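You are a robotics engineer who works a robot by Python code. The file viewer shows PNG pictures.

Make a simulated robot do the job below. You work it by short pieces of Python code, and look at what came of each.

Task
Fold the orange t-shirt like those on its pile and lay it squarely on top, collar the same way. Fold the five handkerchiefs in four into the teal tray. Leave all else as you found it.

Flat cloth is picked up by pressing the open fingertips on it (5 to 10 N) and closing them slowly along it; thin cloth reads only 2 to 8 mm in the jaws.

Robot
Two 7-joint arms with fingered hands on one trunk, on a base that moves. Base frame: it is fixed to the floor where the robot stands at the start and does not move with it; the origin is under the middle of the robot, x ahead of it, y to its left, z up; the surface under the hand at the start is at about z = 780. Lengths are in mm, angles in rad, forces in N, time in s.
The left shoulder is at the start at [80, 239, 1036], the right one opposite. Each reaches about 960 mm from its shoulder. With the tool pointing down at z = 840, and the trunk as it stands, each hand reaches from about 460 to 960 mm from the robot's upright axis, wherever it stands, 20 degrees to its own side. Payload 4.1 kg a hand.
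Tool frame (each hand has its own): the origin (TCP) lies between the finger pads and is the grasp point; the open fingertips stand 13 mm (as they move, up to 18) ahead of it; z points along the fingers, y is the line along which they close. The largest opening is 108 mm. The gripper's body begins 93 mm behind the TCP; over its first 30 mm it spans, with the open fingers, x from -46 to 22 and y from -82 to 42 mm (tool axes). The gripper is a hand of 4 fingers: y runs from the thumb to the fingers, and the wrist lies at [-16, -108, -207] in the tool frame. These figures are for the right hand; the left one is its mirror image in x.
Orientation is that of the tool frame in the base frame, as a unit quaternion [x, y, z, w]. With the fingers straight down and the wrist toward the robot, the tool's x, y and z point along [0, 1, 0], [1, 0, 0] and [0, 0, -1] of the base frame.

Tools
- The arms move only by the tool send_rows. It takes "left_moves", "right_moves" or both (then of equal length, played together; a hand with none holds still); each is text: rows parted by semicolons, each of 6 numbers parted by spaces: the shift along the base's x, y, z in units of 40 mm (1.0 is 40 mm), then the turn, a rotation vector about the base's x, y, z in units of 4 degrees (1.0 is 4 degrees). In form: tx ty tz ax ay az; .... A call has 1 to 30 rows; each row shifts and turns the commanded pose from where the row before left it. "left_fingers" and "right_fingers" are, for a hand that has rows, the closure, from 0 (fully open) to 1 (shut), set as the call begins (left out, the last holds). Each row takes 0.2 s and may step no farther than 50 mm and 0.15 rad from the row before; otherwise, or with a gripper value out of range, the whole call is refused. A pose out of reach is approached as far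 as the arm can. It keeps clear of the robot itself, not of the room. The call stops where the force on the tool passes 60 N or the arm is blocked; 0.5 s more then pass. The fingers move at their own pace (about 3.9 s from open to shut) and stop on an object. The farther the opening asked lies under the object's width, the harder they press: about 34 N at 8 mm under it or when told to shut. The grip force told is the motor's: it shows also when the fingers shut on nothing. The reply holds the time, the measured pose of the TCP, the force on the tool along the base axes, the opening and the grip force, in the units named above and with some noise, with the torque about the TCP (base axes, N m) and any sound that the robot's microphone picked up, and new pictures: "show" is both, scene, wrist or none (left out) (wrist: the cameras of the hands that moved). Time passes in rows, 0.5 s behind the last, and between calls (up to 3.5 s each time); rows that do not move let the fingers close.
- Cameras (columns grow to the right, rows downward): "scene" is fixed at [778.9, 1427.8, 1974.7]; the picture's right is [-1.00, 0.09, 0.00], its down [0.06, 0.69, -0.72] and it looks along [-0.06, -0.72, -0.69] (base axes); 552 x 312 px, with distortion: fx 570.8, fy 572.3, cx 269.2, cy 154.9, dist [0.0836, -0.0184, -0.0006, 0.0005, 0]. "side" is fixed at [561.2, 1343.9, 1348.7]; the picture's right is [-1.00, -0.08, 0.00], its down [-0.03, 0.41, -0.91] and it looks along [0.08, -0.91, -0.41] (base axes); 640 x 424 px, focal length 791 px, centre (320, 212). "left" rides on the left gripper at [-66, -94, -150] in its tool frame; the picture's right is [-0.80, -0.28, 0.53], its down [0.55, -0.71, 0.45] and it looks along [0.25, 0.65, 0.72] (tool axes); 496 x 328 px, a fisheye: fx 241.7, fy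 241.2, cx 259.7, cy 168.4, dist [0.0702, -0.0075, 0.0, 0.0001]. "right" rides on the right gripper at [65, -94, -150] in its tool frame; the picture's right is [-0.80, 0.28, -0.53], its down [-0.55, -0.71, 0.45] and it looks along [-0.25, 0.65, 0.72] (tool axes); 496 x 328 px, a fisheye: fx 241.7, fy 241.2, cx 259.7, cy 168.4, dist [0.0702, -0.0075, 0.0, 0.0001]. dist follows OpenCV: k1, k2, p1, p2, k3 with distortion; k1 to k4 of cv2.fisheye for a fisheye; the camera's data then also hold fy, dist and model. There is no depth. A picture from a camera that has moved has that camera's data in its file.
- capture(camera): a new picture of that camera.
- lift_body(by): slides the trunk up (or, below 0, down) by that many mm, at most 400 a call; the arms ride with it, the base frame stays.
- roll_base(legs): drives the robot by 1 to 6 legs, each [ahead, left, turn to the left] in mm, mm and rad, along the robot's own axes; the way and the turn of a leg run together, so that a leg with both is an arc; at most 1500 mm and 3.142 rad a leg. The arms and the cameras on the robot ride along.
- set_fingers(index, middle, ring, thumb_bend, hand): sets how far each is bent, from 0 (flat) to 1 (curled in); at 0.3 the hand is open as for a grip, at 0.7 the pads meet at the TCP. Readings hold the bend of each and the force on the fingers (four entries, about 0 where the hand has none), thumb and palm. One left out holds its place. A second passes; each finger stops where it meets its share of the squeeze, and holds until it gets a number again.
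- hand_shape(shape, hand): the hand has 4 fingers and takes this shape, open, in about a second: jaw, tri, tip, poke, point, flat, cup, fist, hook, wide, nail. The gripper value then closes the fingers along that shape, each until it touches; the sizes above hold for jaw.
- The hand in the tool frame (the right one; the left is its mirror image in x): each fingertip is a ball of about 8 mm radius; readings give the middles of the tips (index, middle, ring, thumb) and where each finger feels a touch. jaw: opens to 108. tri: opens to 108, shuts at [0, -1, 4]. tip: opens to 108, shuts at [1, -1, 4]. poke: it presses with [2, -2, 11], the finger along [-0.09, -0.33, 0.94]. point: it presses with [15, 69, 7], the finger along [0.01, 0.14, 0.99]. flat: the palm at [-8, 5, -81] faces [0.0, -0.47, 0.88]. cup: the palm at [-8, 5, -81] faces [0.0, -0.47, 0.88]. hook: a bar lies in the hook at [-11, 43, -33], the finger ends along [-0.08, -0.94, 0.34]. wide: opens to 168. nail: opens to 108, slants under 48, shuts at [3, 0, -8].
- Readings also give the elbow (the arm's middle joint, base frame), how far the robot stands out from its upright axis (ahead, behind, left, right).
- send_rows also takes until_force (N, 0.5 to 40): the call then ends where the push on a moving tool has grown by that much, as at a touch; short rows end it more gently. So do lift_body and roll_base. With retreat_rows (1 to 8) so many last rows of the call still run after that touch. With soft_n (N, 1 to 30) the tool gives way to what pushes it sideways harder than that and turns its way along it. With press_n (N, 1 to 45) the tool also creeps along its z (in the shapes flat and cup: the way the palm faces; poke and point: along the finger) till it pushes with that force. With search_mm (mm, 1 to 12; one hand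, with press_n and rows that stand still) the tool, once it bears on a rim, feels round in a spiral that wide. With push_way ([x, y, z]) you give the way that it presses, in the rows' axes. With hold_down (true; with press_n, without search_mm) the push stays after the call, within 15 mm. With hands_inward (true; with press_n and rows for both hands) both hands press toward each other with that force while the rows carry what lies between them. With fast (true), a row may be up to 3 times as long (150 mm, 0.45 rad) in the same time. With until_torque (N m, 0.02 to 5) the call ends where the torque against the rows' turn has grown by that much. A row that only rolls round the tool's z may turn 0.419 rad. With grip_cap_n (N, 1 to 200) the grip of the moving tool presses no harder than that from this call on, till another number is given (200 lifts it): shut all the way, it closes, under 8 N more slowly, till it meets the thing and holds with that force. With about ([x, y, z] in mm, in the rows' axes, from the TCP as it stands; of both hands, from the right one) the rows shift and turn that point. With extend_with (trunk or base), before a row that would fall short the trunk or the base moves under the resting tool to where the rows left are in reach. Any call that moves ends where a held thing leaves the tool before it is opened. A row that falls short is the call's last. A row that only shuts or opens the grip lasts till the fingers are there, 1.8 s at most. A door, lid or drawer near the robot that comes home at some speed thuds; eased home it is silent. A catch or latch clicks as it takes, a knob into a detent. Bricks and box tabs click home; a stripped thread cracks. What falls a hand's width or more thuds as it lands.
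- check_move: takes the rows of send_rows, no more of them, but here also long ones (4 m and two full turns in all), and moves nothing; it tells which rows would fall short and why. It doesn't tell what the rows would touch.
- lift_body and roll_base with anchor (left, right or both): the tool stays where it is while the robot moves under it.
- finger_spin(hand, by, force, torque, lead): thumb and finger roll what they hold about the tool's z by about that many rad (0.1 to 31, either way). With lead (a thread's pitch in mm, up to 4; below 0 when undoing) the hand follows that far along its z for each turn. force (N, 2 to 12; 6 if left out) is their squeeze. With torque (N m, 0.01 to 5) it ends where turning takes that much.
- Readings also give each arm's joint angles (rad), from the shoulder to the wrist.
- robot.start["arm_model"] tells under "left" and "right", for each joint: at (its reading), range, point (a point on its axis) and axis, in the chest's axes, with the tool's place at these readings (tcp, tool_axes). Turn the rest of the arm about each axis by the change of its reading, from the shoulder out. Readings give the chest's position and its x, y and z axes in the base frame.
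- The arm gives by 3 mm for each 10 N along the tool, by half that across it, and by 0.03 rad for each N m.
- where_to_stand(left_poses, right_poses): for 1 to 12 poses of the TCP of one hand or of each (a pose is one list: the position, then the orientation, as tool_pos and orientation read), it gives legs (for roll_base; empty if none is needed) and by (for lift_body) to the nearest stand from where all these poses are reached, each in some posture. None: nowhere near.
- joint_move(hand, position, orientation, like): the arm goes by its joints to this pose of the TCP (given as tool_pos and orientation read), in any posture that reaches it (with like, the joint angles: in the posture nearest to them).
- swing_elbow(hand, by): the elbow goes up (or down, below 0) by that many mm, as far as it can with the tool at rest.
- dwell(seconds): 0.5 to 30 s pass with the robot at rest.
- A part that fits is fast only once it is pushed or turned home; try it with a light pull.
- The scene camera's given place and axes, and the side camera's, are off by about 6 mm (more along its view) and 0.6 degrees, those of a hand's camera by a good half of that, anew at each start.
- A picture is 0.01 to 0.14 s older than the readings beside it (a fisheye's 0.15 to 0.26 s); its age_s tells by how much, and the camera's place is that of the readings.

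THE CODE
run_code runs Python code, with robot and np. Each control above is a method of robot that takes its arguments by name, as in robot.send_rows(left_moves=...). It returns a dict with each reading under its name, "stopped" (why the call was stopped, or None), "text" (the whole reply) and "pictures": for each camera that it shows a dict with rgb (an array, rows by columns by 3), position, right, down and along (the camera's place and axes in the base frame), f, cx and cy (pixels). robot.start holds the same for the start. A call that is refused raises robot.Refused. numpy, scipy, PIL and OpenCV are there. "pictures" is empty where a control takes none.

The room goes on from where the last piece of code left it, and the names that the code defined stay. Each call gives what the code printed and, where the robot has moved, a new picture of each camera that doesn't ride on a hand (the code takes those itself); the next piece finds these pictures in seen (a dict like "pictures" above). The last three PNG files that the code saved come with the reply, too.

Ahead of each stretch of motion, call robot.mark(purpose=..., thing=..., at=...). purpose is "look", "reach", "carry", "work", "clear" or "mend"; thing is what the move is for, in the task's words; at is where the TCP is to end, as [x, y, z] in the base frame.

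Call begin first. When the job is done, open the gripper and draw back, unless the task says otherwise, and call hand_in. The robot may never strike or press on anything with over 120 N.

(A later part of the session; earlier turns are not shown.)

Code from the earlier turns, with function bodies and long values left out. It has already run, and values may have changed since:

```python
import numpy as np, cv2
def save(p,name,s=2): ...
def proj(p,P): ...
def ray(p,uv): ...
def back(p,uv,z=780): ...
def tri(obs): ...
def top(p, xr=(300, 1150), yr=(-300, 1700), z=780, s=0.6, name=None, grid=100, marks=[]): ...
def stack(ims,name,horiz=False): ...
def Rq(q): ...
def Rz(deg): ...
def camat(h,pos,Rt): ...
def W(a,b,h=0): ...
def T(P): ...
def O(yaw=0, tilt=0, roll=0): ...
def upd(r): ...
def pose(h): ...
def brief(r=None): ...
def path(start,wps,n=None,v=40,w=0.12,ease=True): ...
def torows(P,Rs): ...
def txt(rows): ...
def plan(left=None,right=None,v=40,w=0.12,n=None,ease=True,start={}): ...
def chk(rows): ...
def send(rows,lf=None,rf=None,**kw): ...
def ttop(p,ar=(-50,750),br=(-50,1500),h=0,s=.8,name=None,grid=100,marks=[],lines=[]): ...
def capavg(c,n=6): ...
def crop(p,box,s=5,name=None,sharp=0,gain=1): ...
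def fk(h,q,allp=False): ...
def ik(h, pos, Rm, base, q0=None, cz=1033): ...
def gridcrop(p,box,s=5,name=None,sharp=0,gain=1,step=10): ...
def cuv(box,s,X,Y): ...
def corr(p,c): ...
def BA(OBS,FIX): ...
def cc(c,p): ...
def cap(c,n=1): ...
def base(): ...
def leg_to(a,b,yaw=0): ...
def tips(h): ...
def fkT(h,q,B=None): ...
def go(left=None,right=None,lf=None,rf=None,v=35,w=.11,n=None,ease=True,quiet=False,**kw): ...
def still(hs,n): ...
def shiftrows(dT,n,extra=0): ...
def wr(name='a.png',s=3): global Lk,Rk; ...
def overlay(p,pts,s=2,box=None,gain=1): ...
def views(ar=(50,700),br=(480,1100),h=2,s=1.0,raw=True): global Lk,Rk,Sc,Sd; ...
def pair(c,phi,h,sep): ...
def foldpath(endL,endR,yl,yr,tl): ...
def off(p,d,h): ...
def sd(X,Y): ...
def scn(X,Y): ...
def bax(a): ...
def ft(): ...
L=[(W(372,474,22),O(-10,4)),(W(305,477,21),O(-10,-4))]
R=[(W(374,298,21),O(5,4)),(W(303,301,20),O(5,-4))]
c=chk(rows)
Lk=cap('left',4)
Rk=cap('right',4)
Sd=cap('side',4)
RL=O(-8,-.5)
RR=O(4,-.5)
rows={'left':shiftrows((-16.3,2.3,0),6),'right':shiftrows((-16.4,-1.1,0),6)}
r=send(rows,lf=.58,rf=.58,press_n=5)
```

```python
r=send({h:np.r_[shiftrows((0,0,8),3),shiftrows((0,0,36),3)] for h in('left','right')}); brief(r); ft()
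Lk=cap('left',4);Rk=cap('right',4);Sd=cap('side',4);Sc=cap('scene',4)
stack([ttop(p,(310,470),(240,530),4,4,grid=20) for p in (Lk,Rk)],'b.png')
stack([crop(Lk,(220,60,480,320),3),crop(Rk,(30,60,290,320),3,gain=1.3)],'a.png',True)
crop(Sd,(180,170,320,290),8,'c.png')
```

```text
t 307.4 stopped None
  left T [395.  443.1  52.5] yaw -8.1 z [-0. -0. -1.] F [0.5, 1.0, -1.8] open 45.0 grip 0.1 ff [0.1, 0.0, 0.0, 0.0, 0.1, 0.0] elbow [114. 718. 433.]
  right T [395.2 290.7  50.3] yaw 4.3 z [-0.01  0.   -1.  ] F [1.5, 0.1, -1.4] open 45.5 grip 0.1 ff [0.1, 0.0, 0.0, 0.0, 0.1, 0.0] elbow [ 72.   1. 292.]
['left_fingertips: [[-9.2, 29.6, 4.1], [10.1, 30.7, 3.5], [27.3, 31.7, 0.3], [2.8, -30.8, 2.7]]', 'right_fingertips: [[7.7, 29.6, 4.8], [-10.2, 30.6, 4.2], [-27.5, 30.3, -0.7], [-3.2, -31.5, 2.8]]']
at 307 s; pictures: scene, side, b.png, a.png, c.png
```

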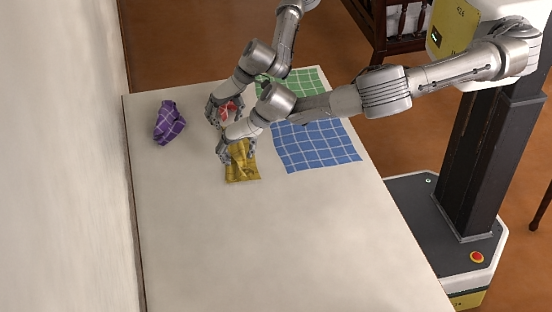

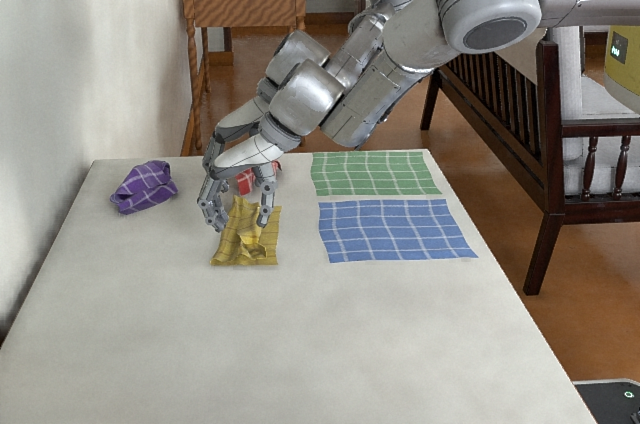

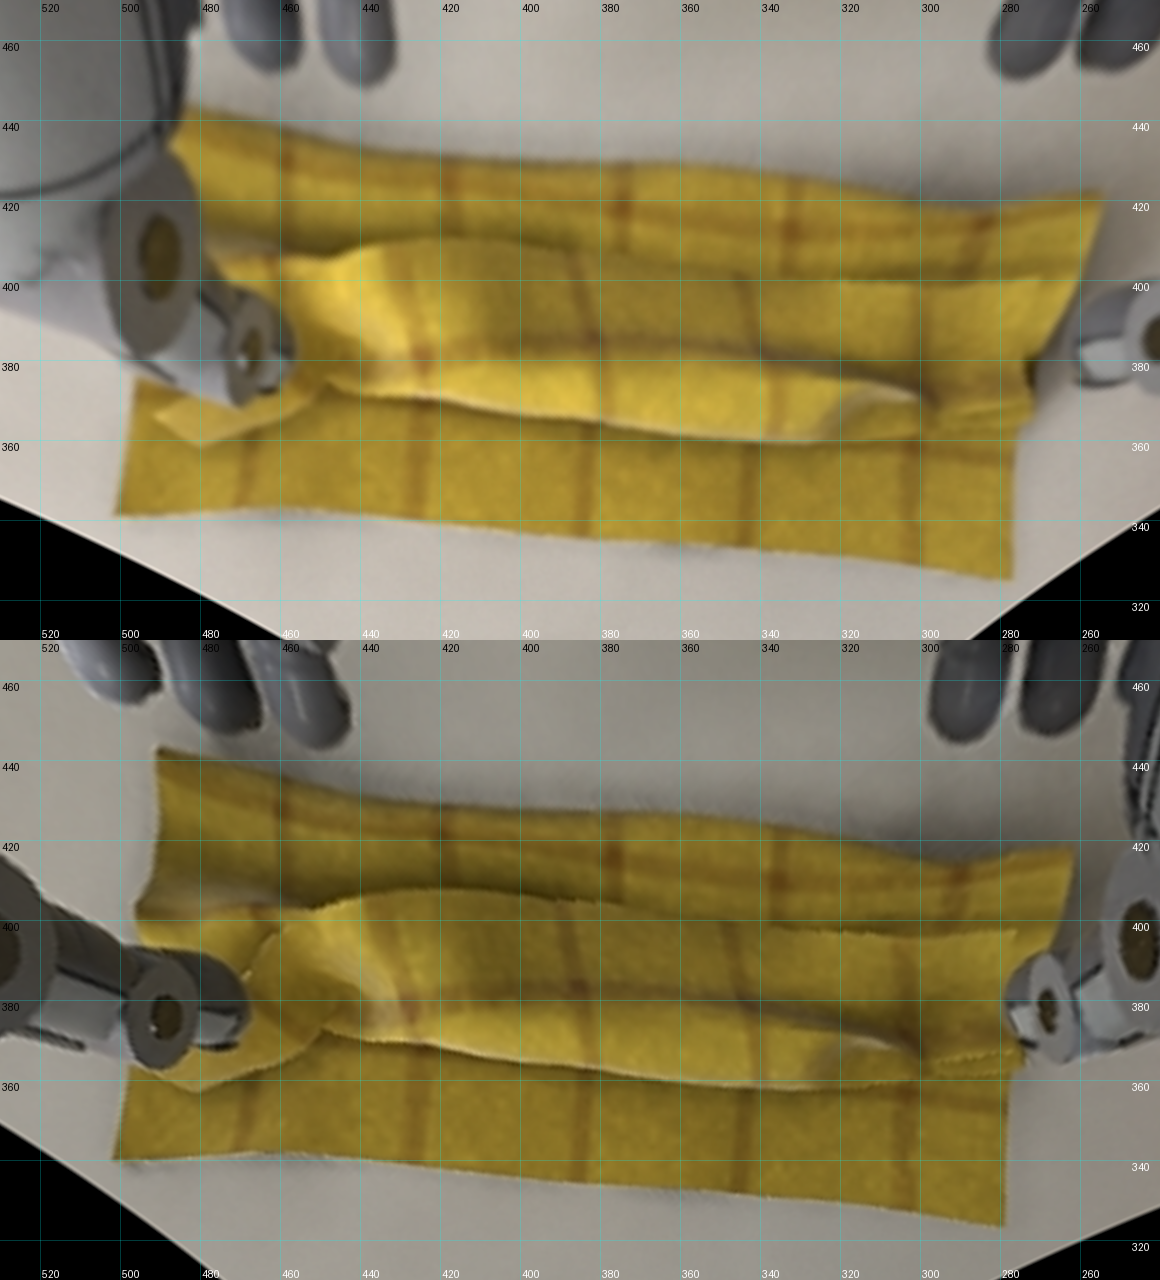

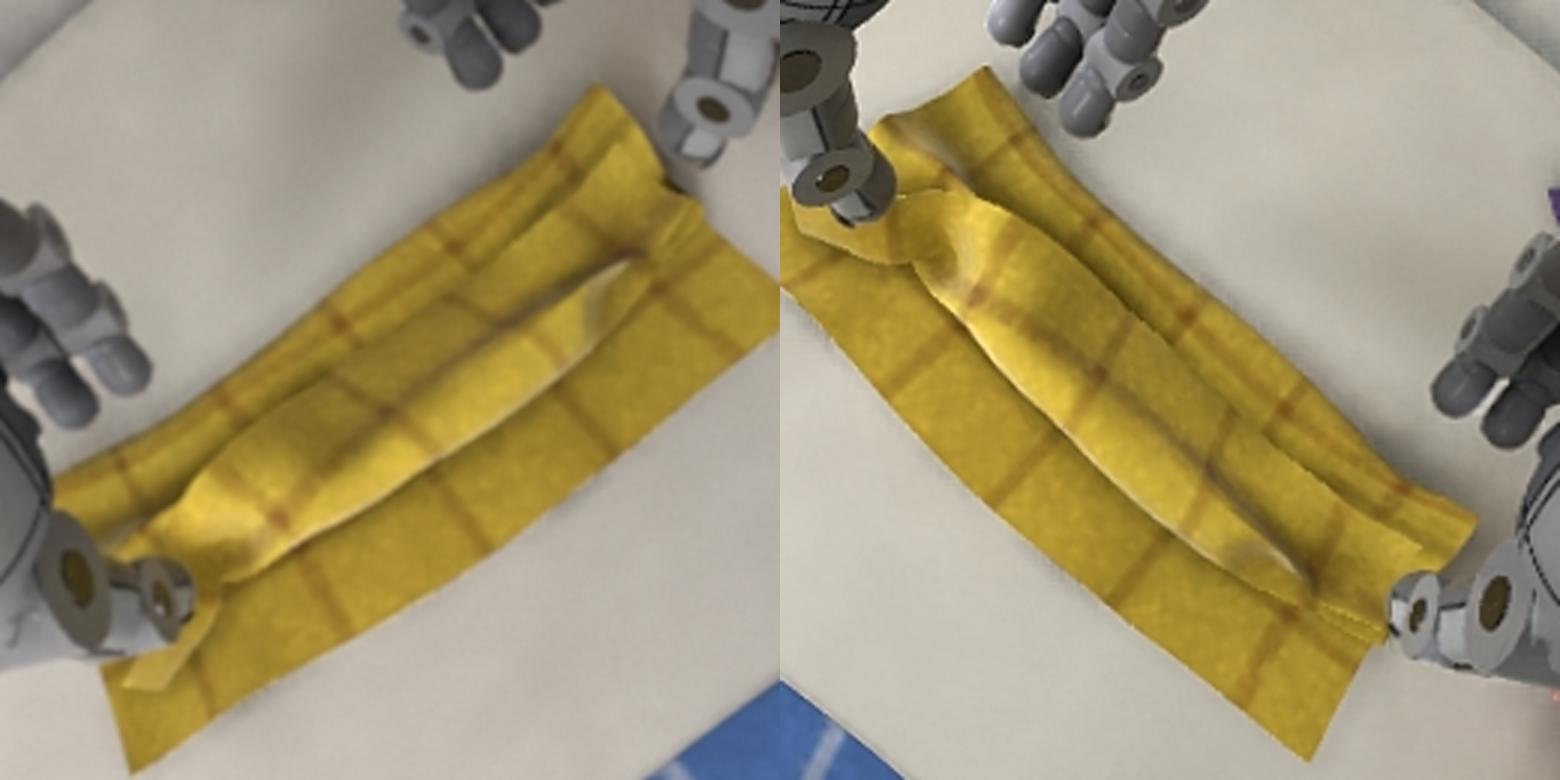

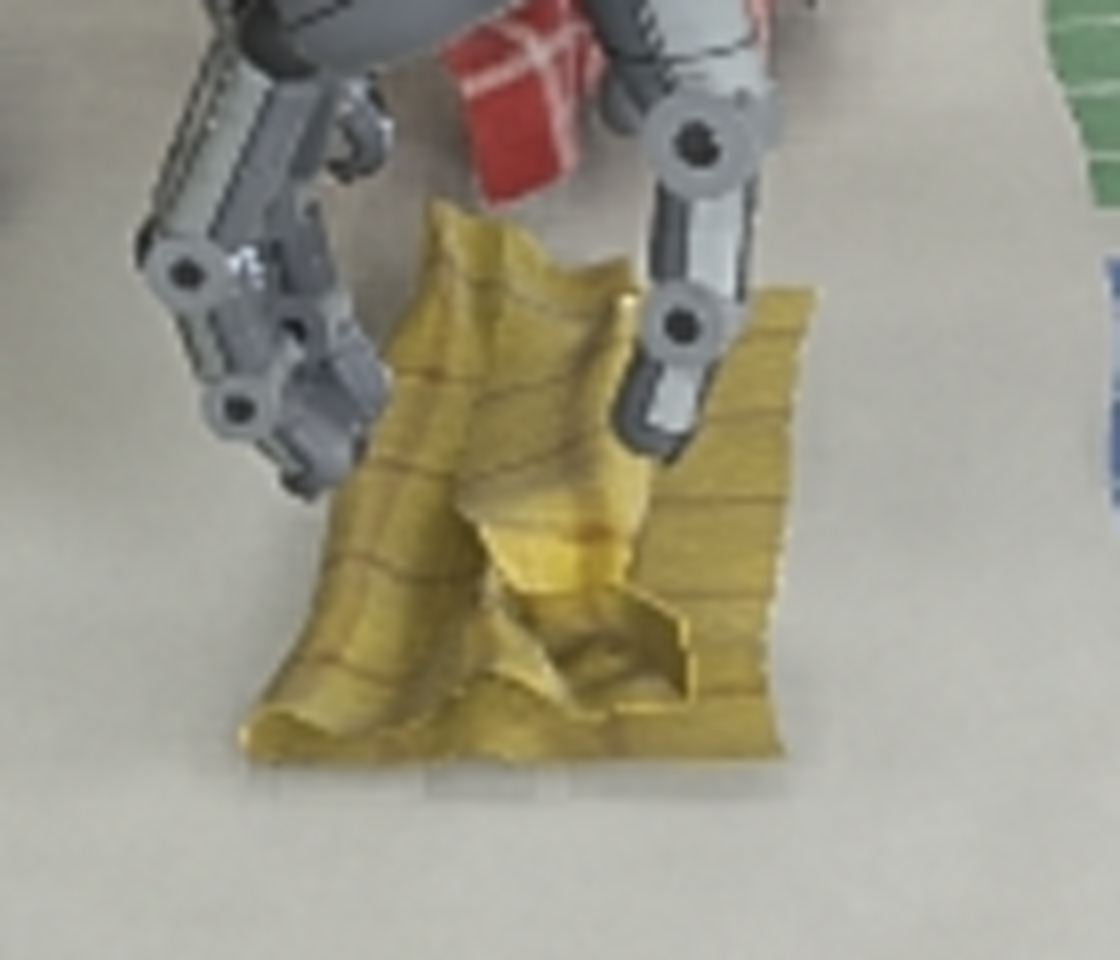

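```python
RL=O(-13,-.5);RR=O(-1,-.5)
go(left=[(W(432,466,45),RL),(W(432,467,28),RL),(W(430,467,14.5),RL)],right=[(W(420,294,45),RR),(W(419,294,28),RR),(W(414,295,13),RR)],lf=.81,rf=.84,n=8)
r=send(still(['left','right'],2),press_n=4); brief(r); ft()
wr('a.png')
```

```text
8 rows
t 309.4 stopped None
  left T [430.8 466.9  15.3] yaw -13.0 z [-0.01  0.   -1.  ] F [0.2, 0.9, 0.7] open 19.5 grip 0.2 ff [0.1, 0.0, 0.0, 0.0, 0.0, 0.0] elbow [115. 716. 399.]
  right T [413.4 295.5  12.5] yaw -1.1 z [-0.  0. -1.] F [2.8, -0.4, -1.2] open 16.0 grip 0.1 ff [0.0, 0.0, 0.0, 0.0, 0.0, 0.0] elbow [ 75.  29. 266.]
t 310.0 stopped None
  left T [430.2 467.1  12.4] yaw -13.0 z [-0.01  0.   -1.  ] F [0.1, 0.9, 0.1] open 19.8 grip 0.2 ff [0.1, 0.0, 0.1, 0.0, 0.1, 0.0] elbow [115. 716. 397.]
  right T [413.6 295.8  10.7] yaw -1.1 z [-0.  0. -1.] F [2.6, -1.4, 3.5] open 16.5 grip 0.0 ff [0.1, 0.1, 0.0, 0.1, 0.1, 0.0] elbow [ 75.  30. 265.]
['left_fingertips: [[-7.4, 18.1, 4.3], [9.5, 17.7, 4.3], [27.1, 19.0, -0.7], [1.0, -18.6, 2.5]]', 'right_fingertips: [[8.2, 16.3, 4.6], [-10.1, 17.4, 4.4], [-26.5, 16.6, -0.2], [0.0, -17.4, 3.2]]']
at 310 s; pictures: scene, side, a.png
```

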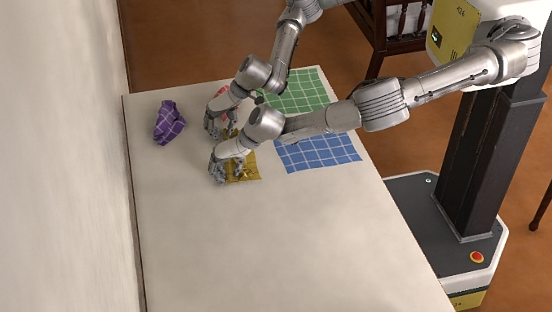

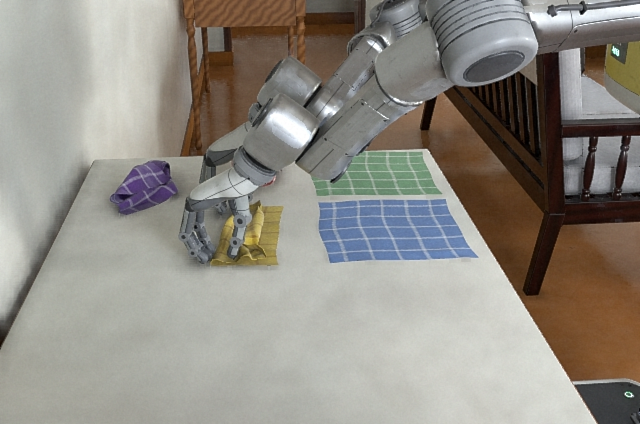

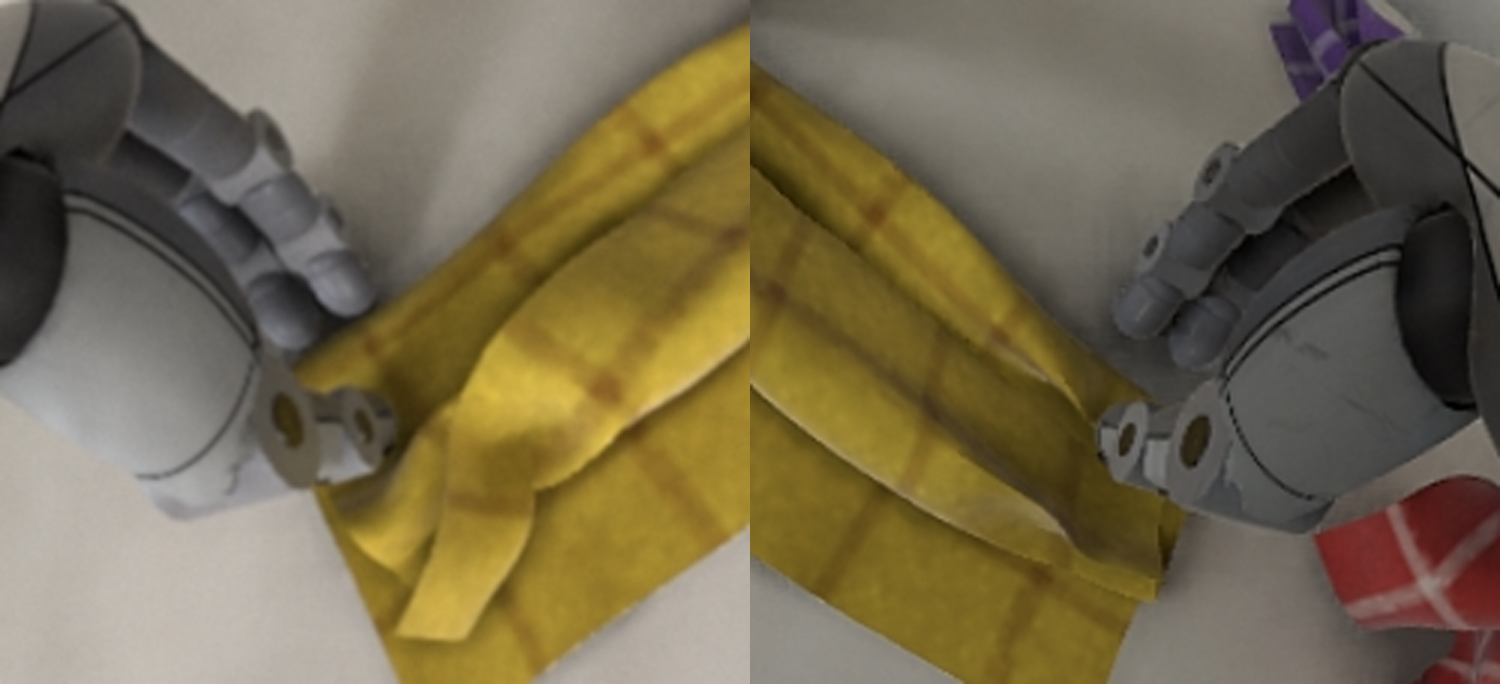

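```python
r=send(still(['left','right'],6),lf=1,rf=1,press_n=4); brief(r); ft()
wr('b.png')
r=send({h:shiftrows((-3,0,30),3) for h in('left','right')}); brief(r); ft()
wr('a.png')
```

```text
t 313.1 stopped None
  left T [430.4 467.1  12.9] yaw -13.0 z [-0. -0. -1.] F [0.9, 1.6, 3.9] open 0.0 grip 34.1 ff [0.1, 0.0, 0.0, 0.0, 0.0, 0.0] elbow [115. 716. 396.]
  right T [413.6 295.6  10.6] yaw -1.2 z [-0.  0. -1.] F [2.6, -1.5, 5.1] open 0.0 grip 34.4 ff [0.0, 0.0, 0.1, 0.0, 0.1, 0.0] elbow [ 74.  30. 264.]
['left_fingertips: [[-11.0, 1.6, 3.9], [8.2, 3.2, 4.7], [26.7, -0.4, 0.1], [-2.4, -0.4, 2.8]]', 'right_fingertips: [[11.3, 3.6, 5.5], [-10.6, -10.0, -2.0], [-27.6, 0.3, 1.7], [3.1, 0.1, 2.5]]']
t 314.1 stopped None
  left T [427.4 466.1  40.5] yaw -13.0 z [-0.01 -0.   -1.  ] F [-0.8, 1.0, -1.4] open 0.0 grip 33.6 ff [0.1, 0.0, 0.0, 0.1, 0.0, 0.1] elbow [113. 722. 417.]
  right T [410.6 295.4  38.3] yaw -1.1 z [-0.  0. -1.] F [0.6, -0.1, -3.0] open 0.0 grip 33.8 ff [0.0, 0.1, 0.1, 0.1, 0.0, 0.0] elbow [ 77.  23. 277.]
['left_fingertips: [[-11.5, 4.7, 5.8], [7.8, -0.9, 2.5], [27.0, 1.9, 0.4], [-2.4, -0.4, 2.8]]', 'right_fingertips: [[10.8, 5.1, 5.3], [-10.6, -10.0, -2.0], [-27.6, 0.3, 1.7], [3.0, 0.5, 2.0]]']
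at 314 s; pictures: scene, side, b.png, a.png
```

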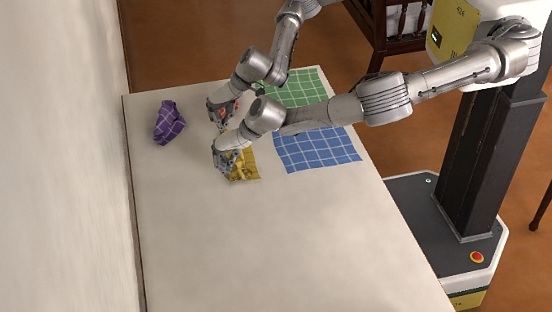

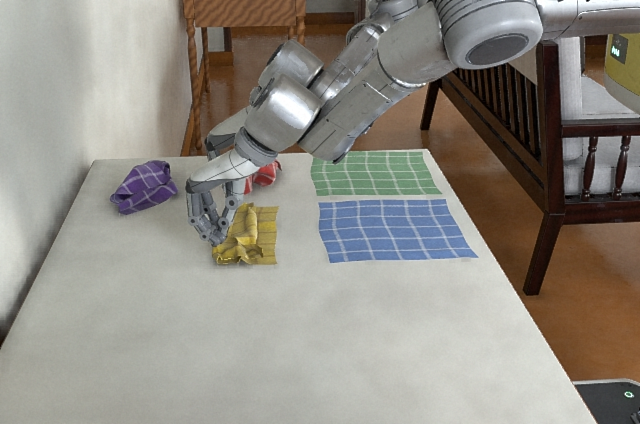

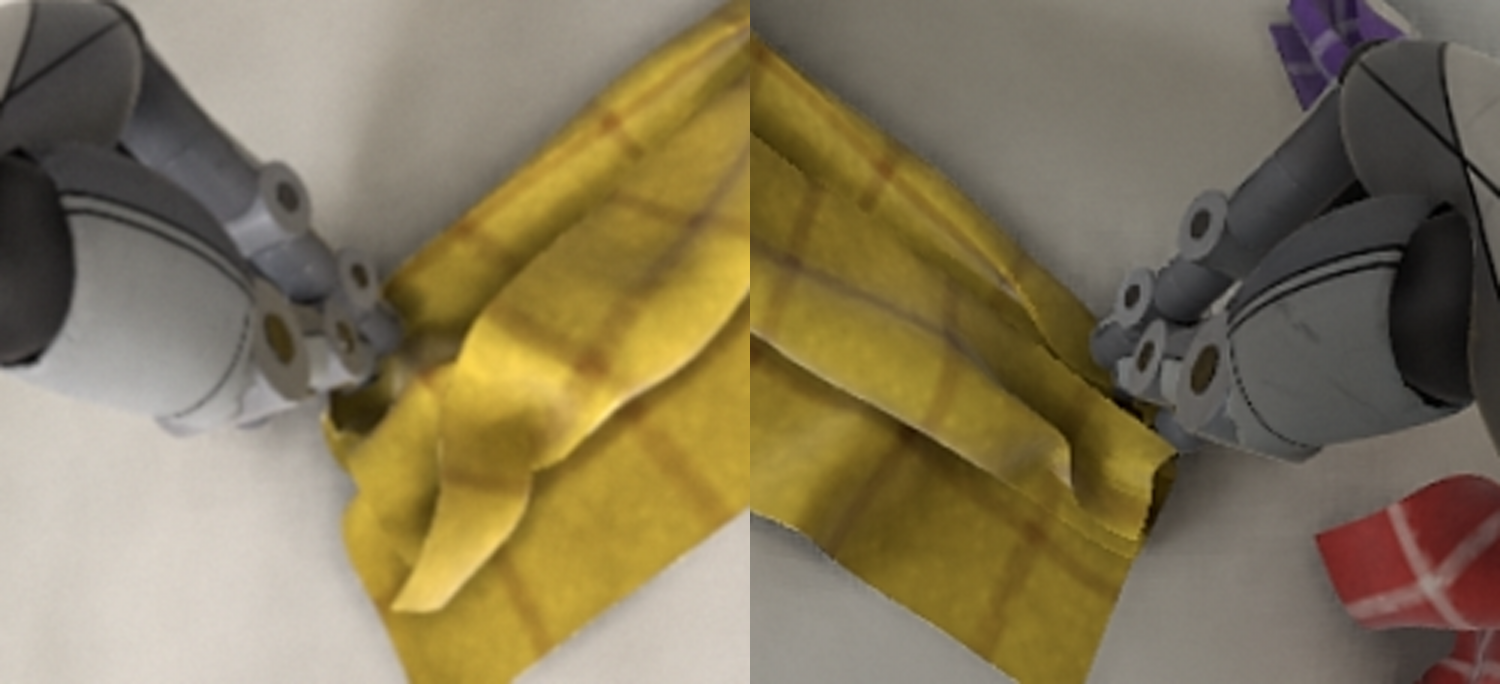

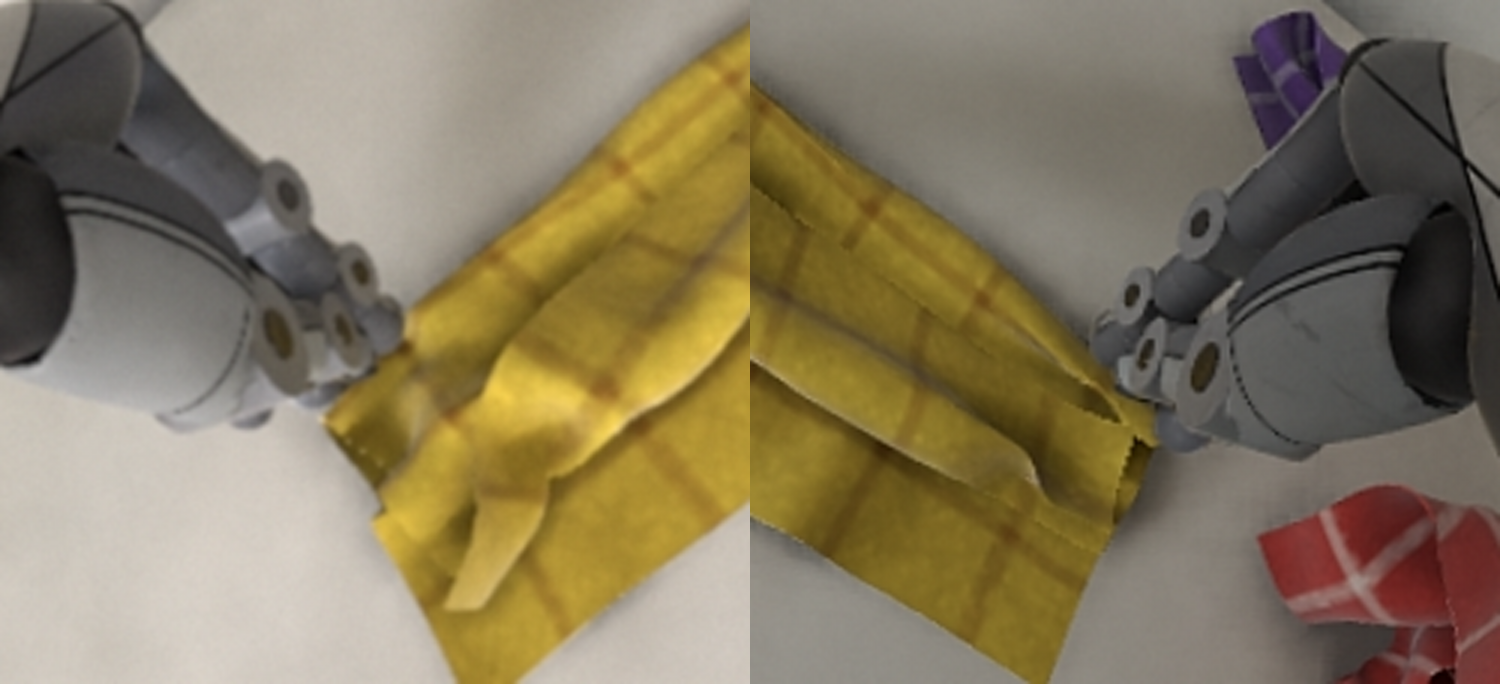

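```python
Lk=cap('left',4);Rk=cap('right',4);Sd=cap('side',5);Sc=cap('scene',4)
stack([ttop(p,(310,470),(240,530),4,4,grid=20) for p in (Lk,Rk)],'b.png')
stack([crop(Lk,(220,60,480,320),3),crop(Rk,(30,60,290,320),3,gain=1.3)],'a.png',True)
crop(Sd,(180,170,320,290),8,'c.png')
print(T(Lk['position']),T(Rk['position']))
```

```text
[325.34516387 423.88712244 185.71435548] [322.76191565 363.63459258 190.93481621]
at 315 s; pictures: b.png, a.png, c.png
```

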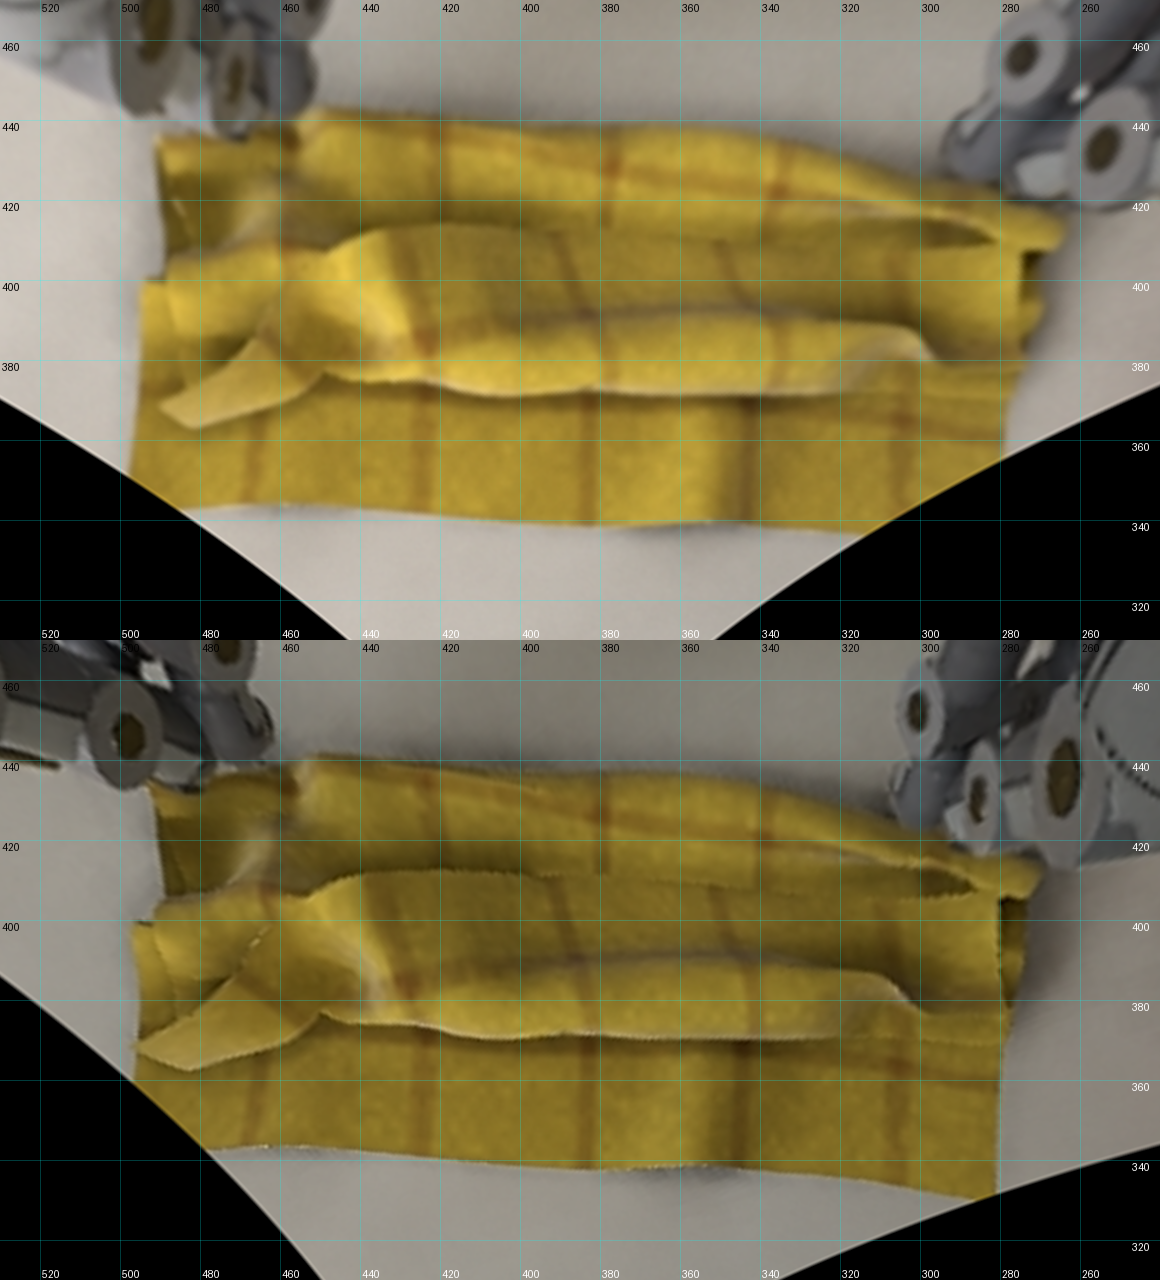

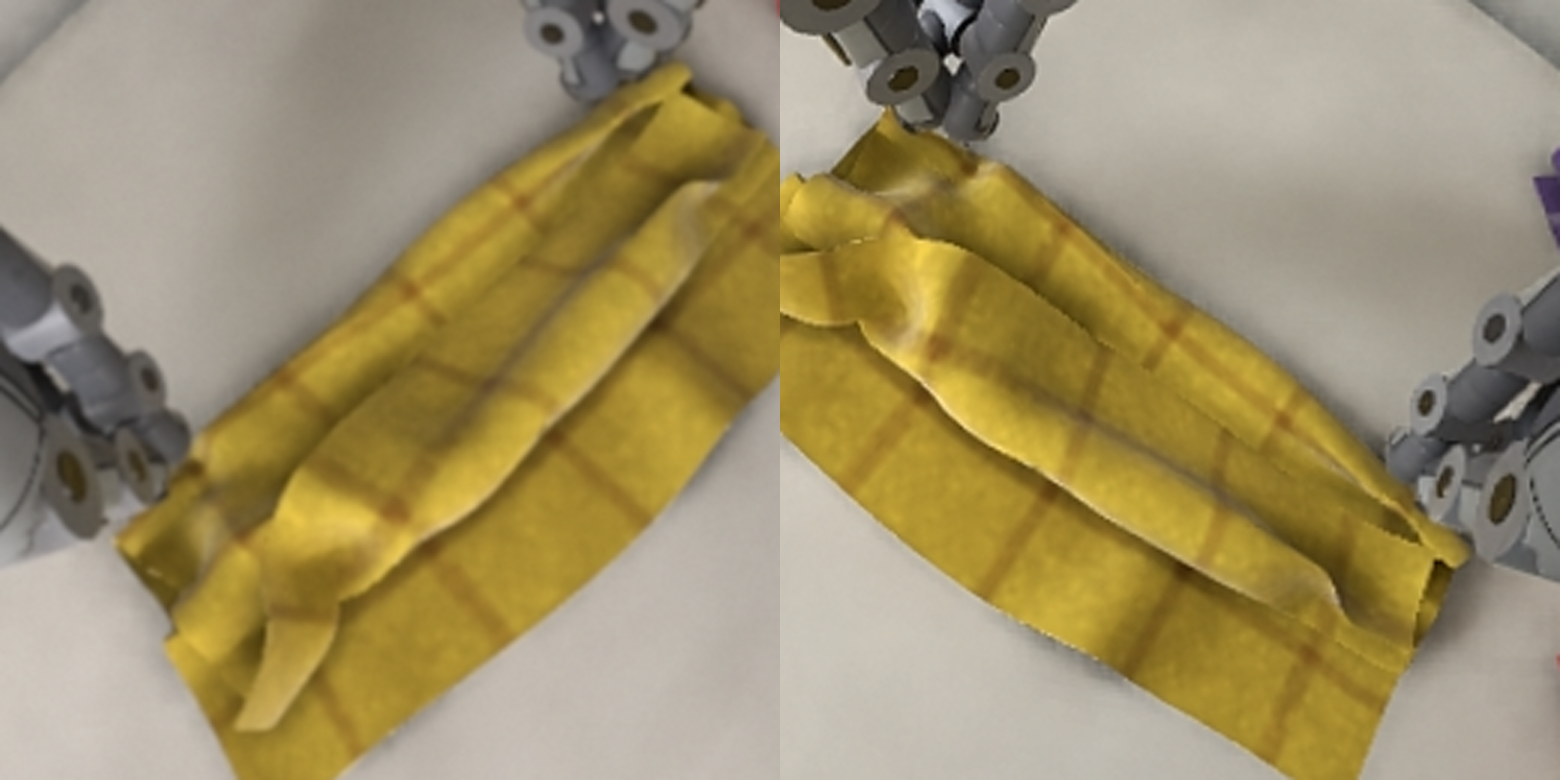

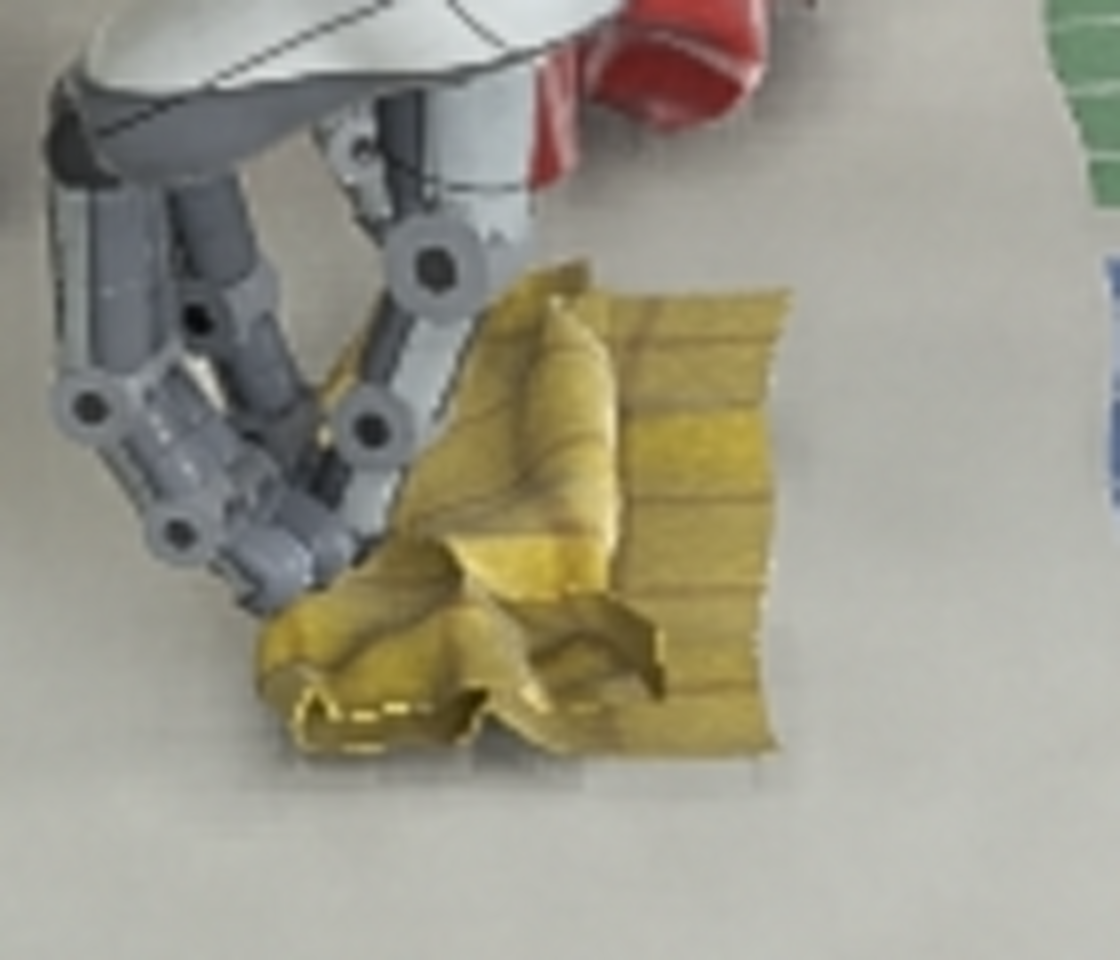

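```python
robot.mark(purpose="mend",thing="yellow handkerchief",at=list(W(374,478,18)))
RL=O(15,0)
go(left=[(W(410,470,52),O(-4,0)),(W(378,477,48),RL),(W(374,478,38),RL)],right=[(W(405,270,55),O(8,0)),(W(392,262,60),O(14,0))],lf=.81,rf=.76,n=6)
wr('a.png')
go(left=[(W(374,478,18.5),RL)],n=3)
wr('b.png')
```

```text
6 rows
t 316.5 stopped None
  left T [373.  478.5  37.6] yaw 14.7 z [ 0.  0. -1.] F [1.3, 1.7, 1.6] open 18.5 grip 0.1 ff [0.1, 0.0, 0.0, 0.1, 0.0, 0.0] elbow [112. 729. 413.]
  right T [391.6 261.8  60.4] yaw 13.7 z [ 0. -0. -1.] F [1.2, 0.9, -0.8] open 26.8 grip 0.1 ff [0.1, 0.0, 0.0, 0.1, 0.0, 0.1] elbow [ 58. -33. 297.]
3 rows
t 317.6 stopped None
  left T [374.2 478.1  18.7] yaw 15.1 z [-0.  0. -1.] F [0.1, 1.7, 0.8] open 18.5 grip 0.1 ff [0.1, 0.1, 0.0, 0.0, 0.1, 0.0] elbow [113. 724. 398.]
  right T [391.9 261.8  60. ] yaw 13.7 z [ 0.   -0.01 -1.  ] F [1.2, 0.8, -0.6] open 26.8 grip 0.1 ff [0.0, 0.0, 0.0, 0.0, 0.0, 0.1] elbow [ 58. -32. 297.]
at 318 s; pictures: scene, side, a.png, b.png
```

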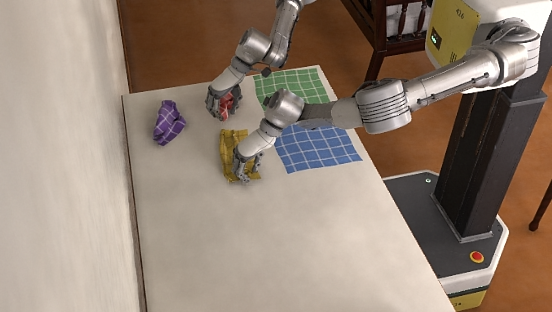

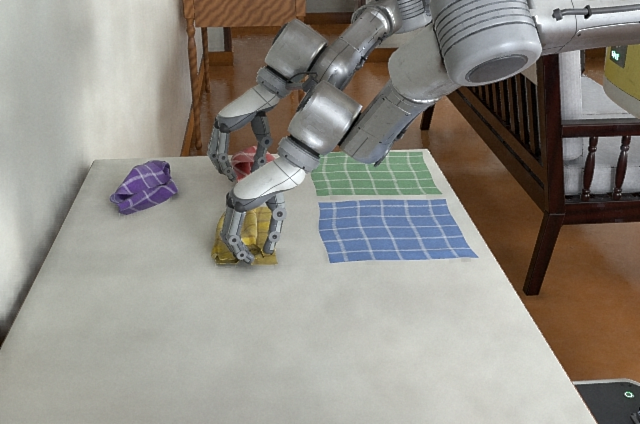

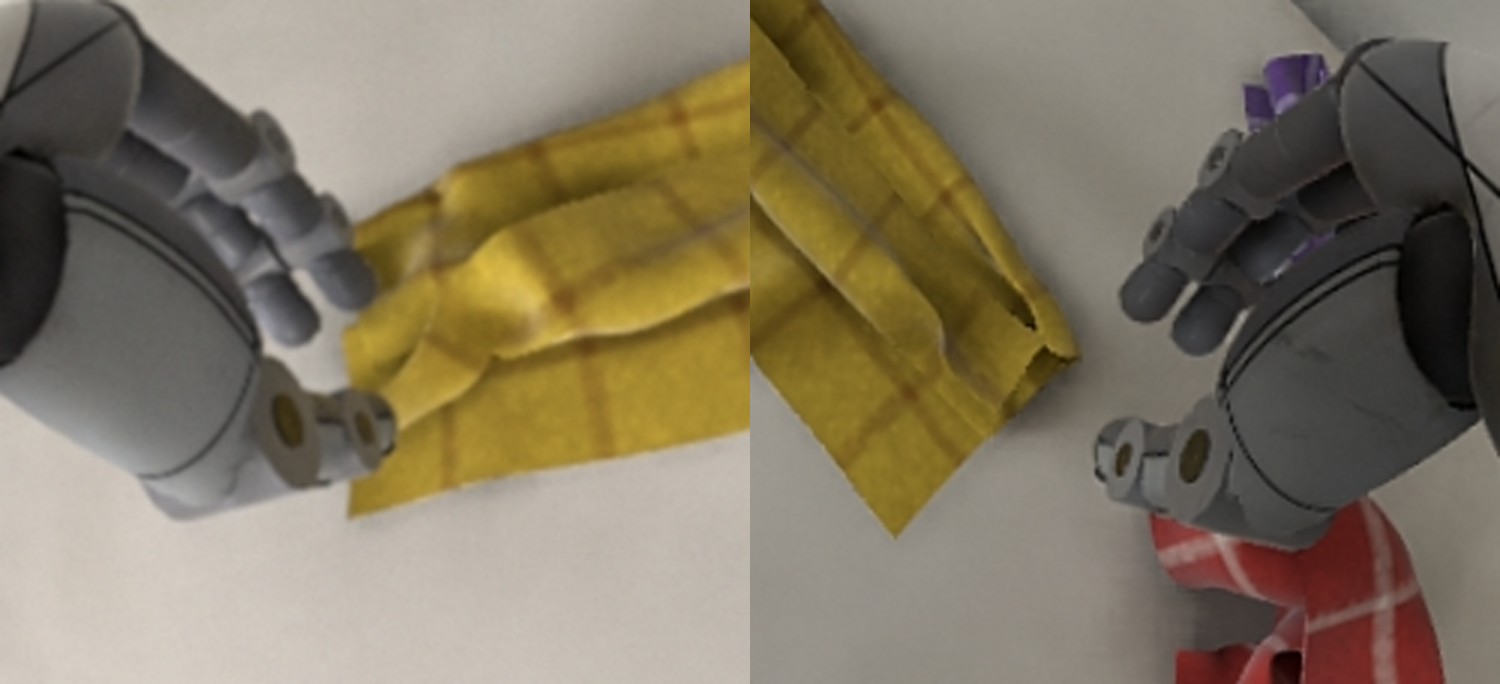

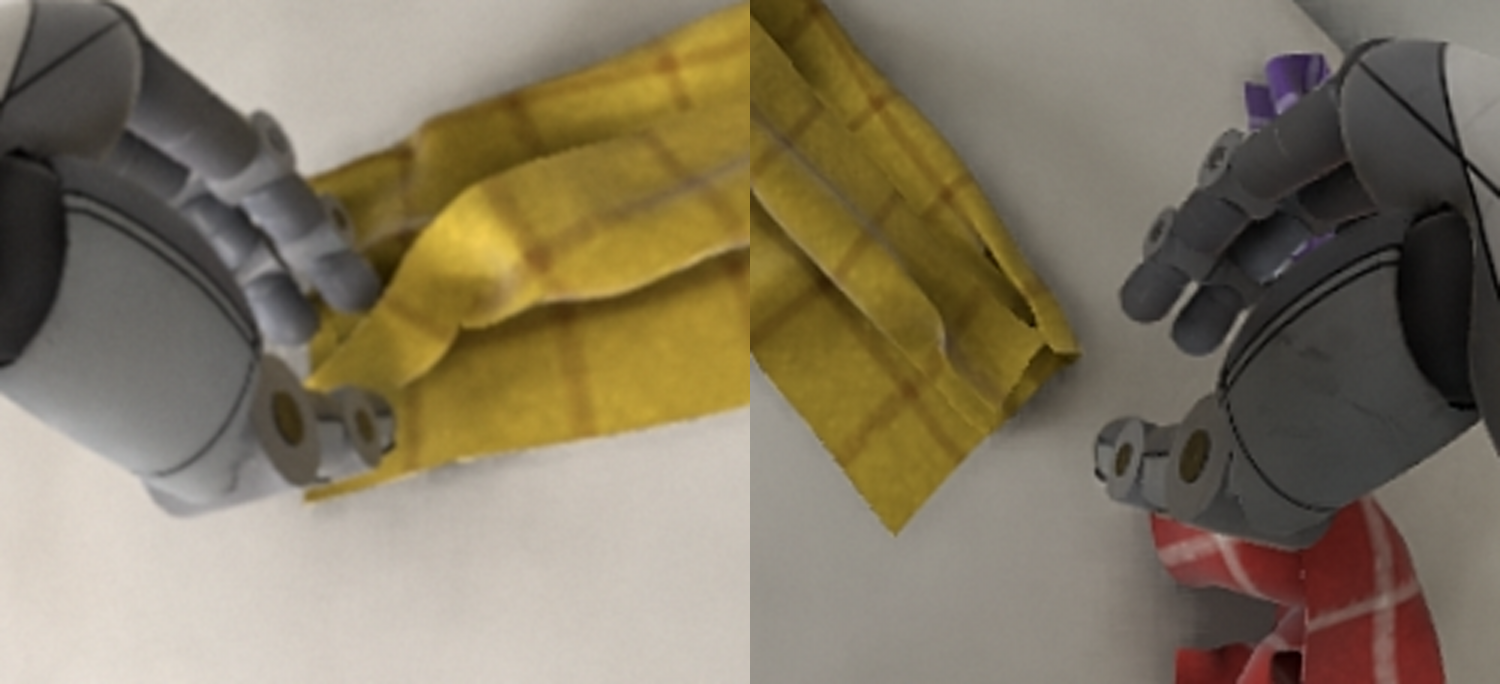

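```python
r=send(still(['left'],5),lf=1); brief(r); ft()
wr('b.png')
go(left=[(W(368,482,45),O(10,0)),(W(355,490,78),O(-2,0))],v=15); ft()
Lk=cap('left',3);Rk=cap('right',3);Sd=cap('side',4)
stack([crop(Lk,(220,60,480,320),3),crop(Rk,(30,60,290,320),3,gain=1.3)],'a.png',True)
crop(Sd,(180,170,320,290),8,'c.png')
```

```text
t 320.3 stopped None
  left T [374.4 478.1  18.6] yaw 15.1 z [-0.  0. -1.] F [-0.1, 1.8, 0.8] open 0.0 grip 34.3 ff [0.0, 0.0, 0.0, 0.0, 0.0, 0.0] elbow [113. 724. 398.]
  right T [391.9 261.8  60. ] yaw 13.7 z [ 0.   -0.01 -1.  ] F [1.2, 1.0, -0.5] open 26.8 grip 0.0 ff [0.0, 0.0, 0.0, 0.0, 0.0, 0.0] elbow [ 58. -32. 297.]
['left_fingertips: [[-9.4, 3.5, 5.0], [10.2, -2.0, 1.9], [27.1, 0.4, 0.1], [-1.7, -4.7, 3.8]]', 'right_fingertips: [[9.7, 20.5, 4.1], [-10.5, 21.1, 3.8], [-27.5, 20.2, 1.4], [-2.1, -21.4, 3.2]]']
5 rows
t 321.8 stopped None
  left T [354.1 489.8  78.4] yaw -2.2 z [ 0. -0. -1.] F [0.4, 2.0, -1.7] open 0.0 grip 34.3 ff [0.0, 0.0, 0.1, 0.0, 0.0, 0.1] elbow [ 92. 774. 448.]
  right T [391.9 261.9  60. ] yaw 13.7 z [ 0.   -0.01 -1.  ] F [1.5, 0.9, -1.0] open 26.8 grip 0.0 ff [0.1, 0.0, 0.0, 0.0, 0.1, 0.1] elbow [ 58. -32. 297.]
['left_fingertips: [[-10.7, 3.8, 4.8], [10.5, -3.4, 3.1], [27.1, 0.4, 0.1], [-1.7, -2.6, 2.5]]', 'right_fingertips: [[9.7, 20.5, 4.1], [-10.5, 21.1, 3.8], [-27.5, 20.2, 1.4], [-2.1, -21.4, 3.2]]']
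at 322 s; pictures: scene, side, b.png, a.png, c.png
```

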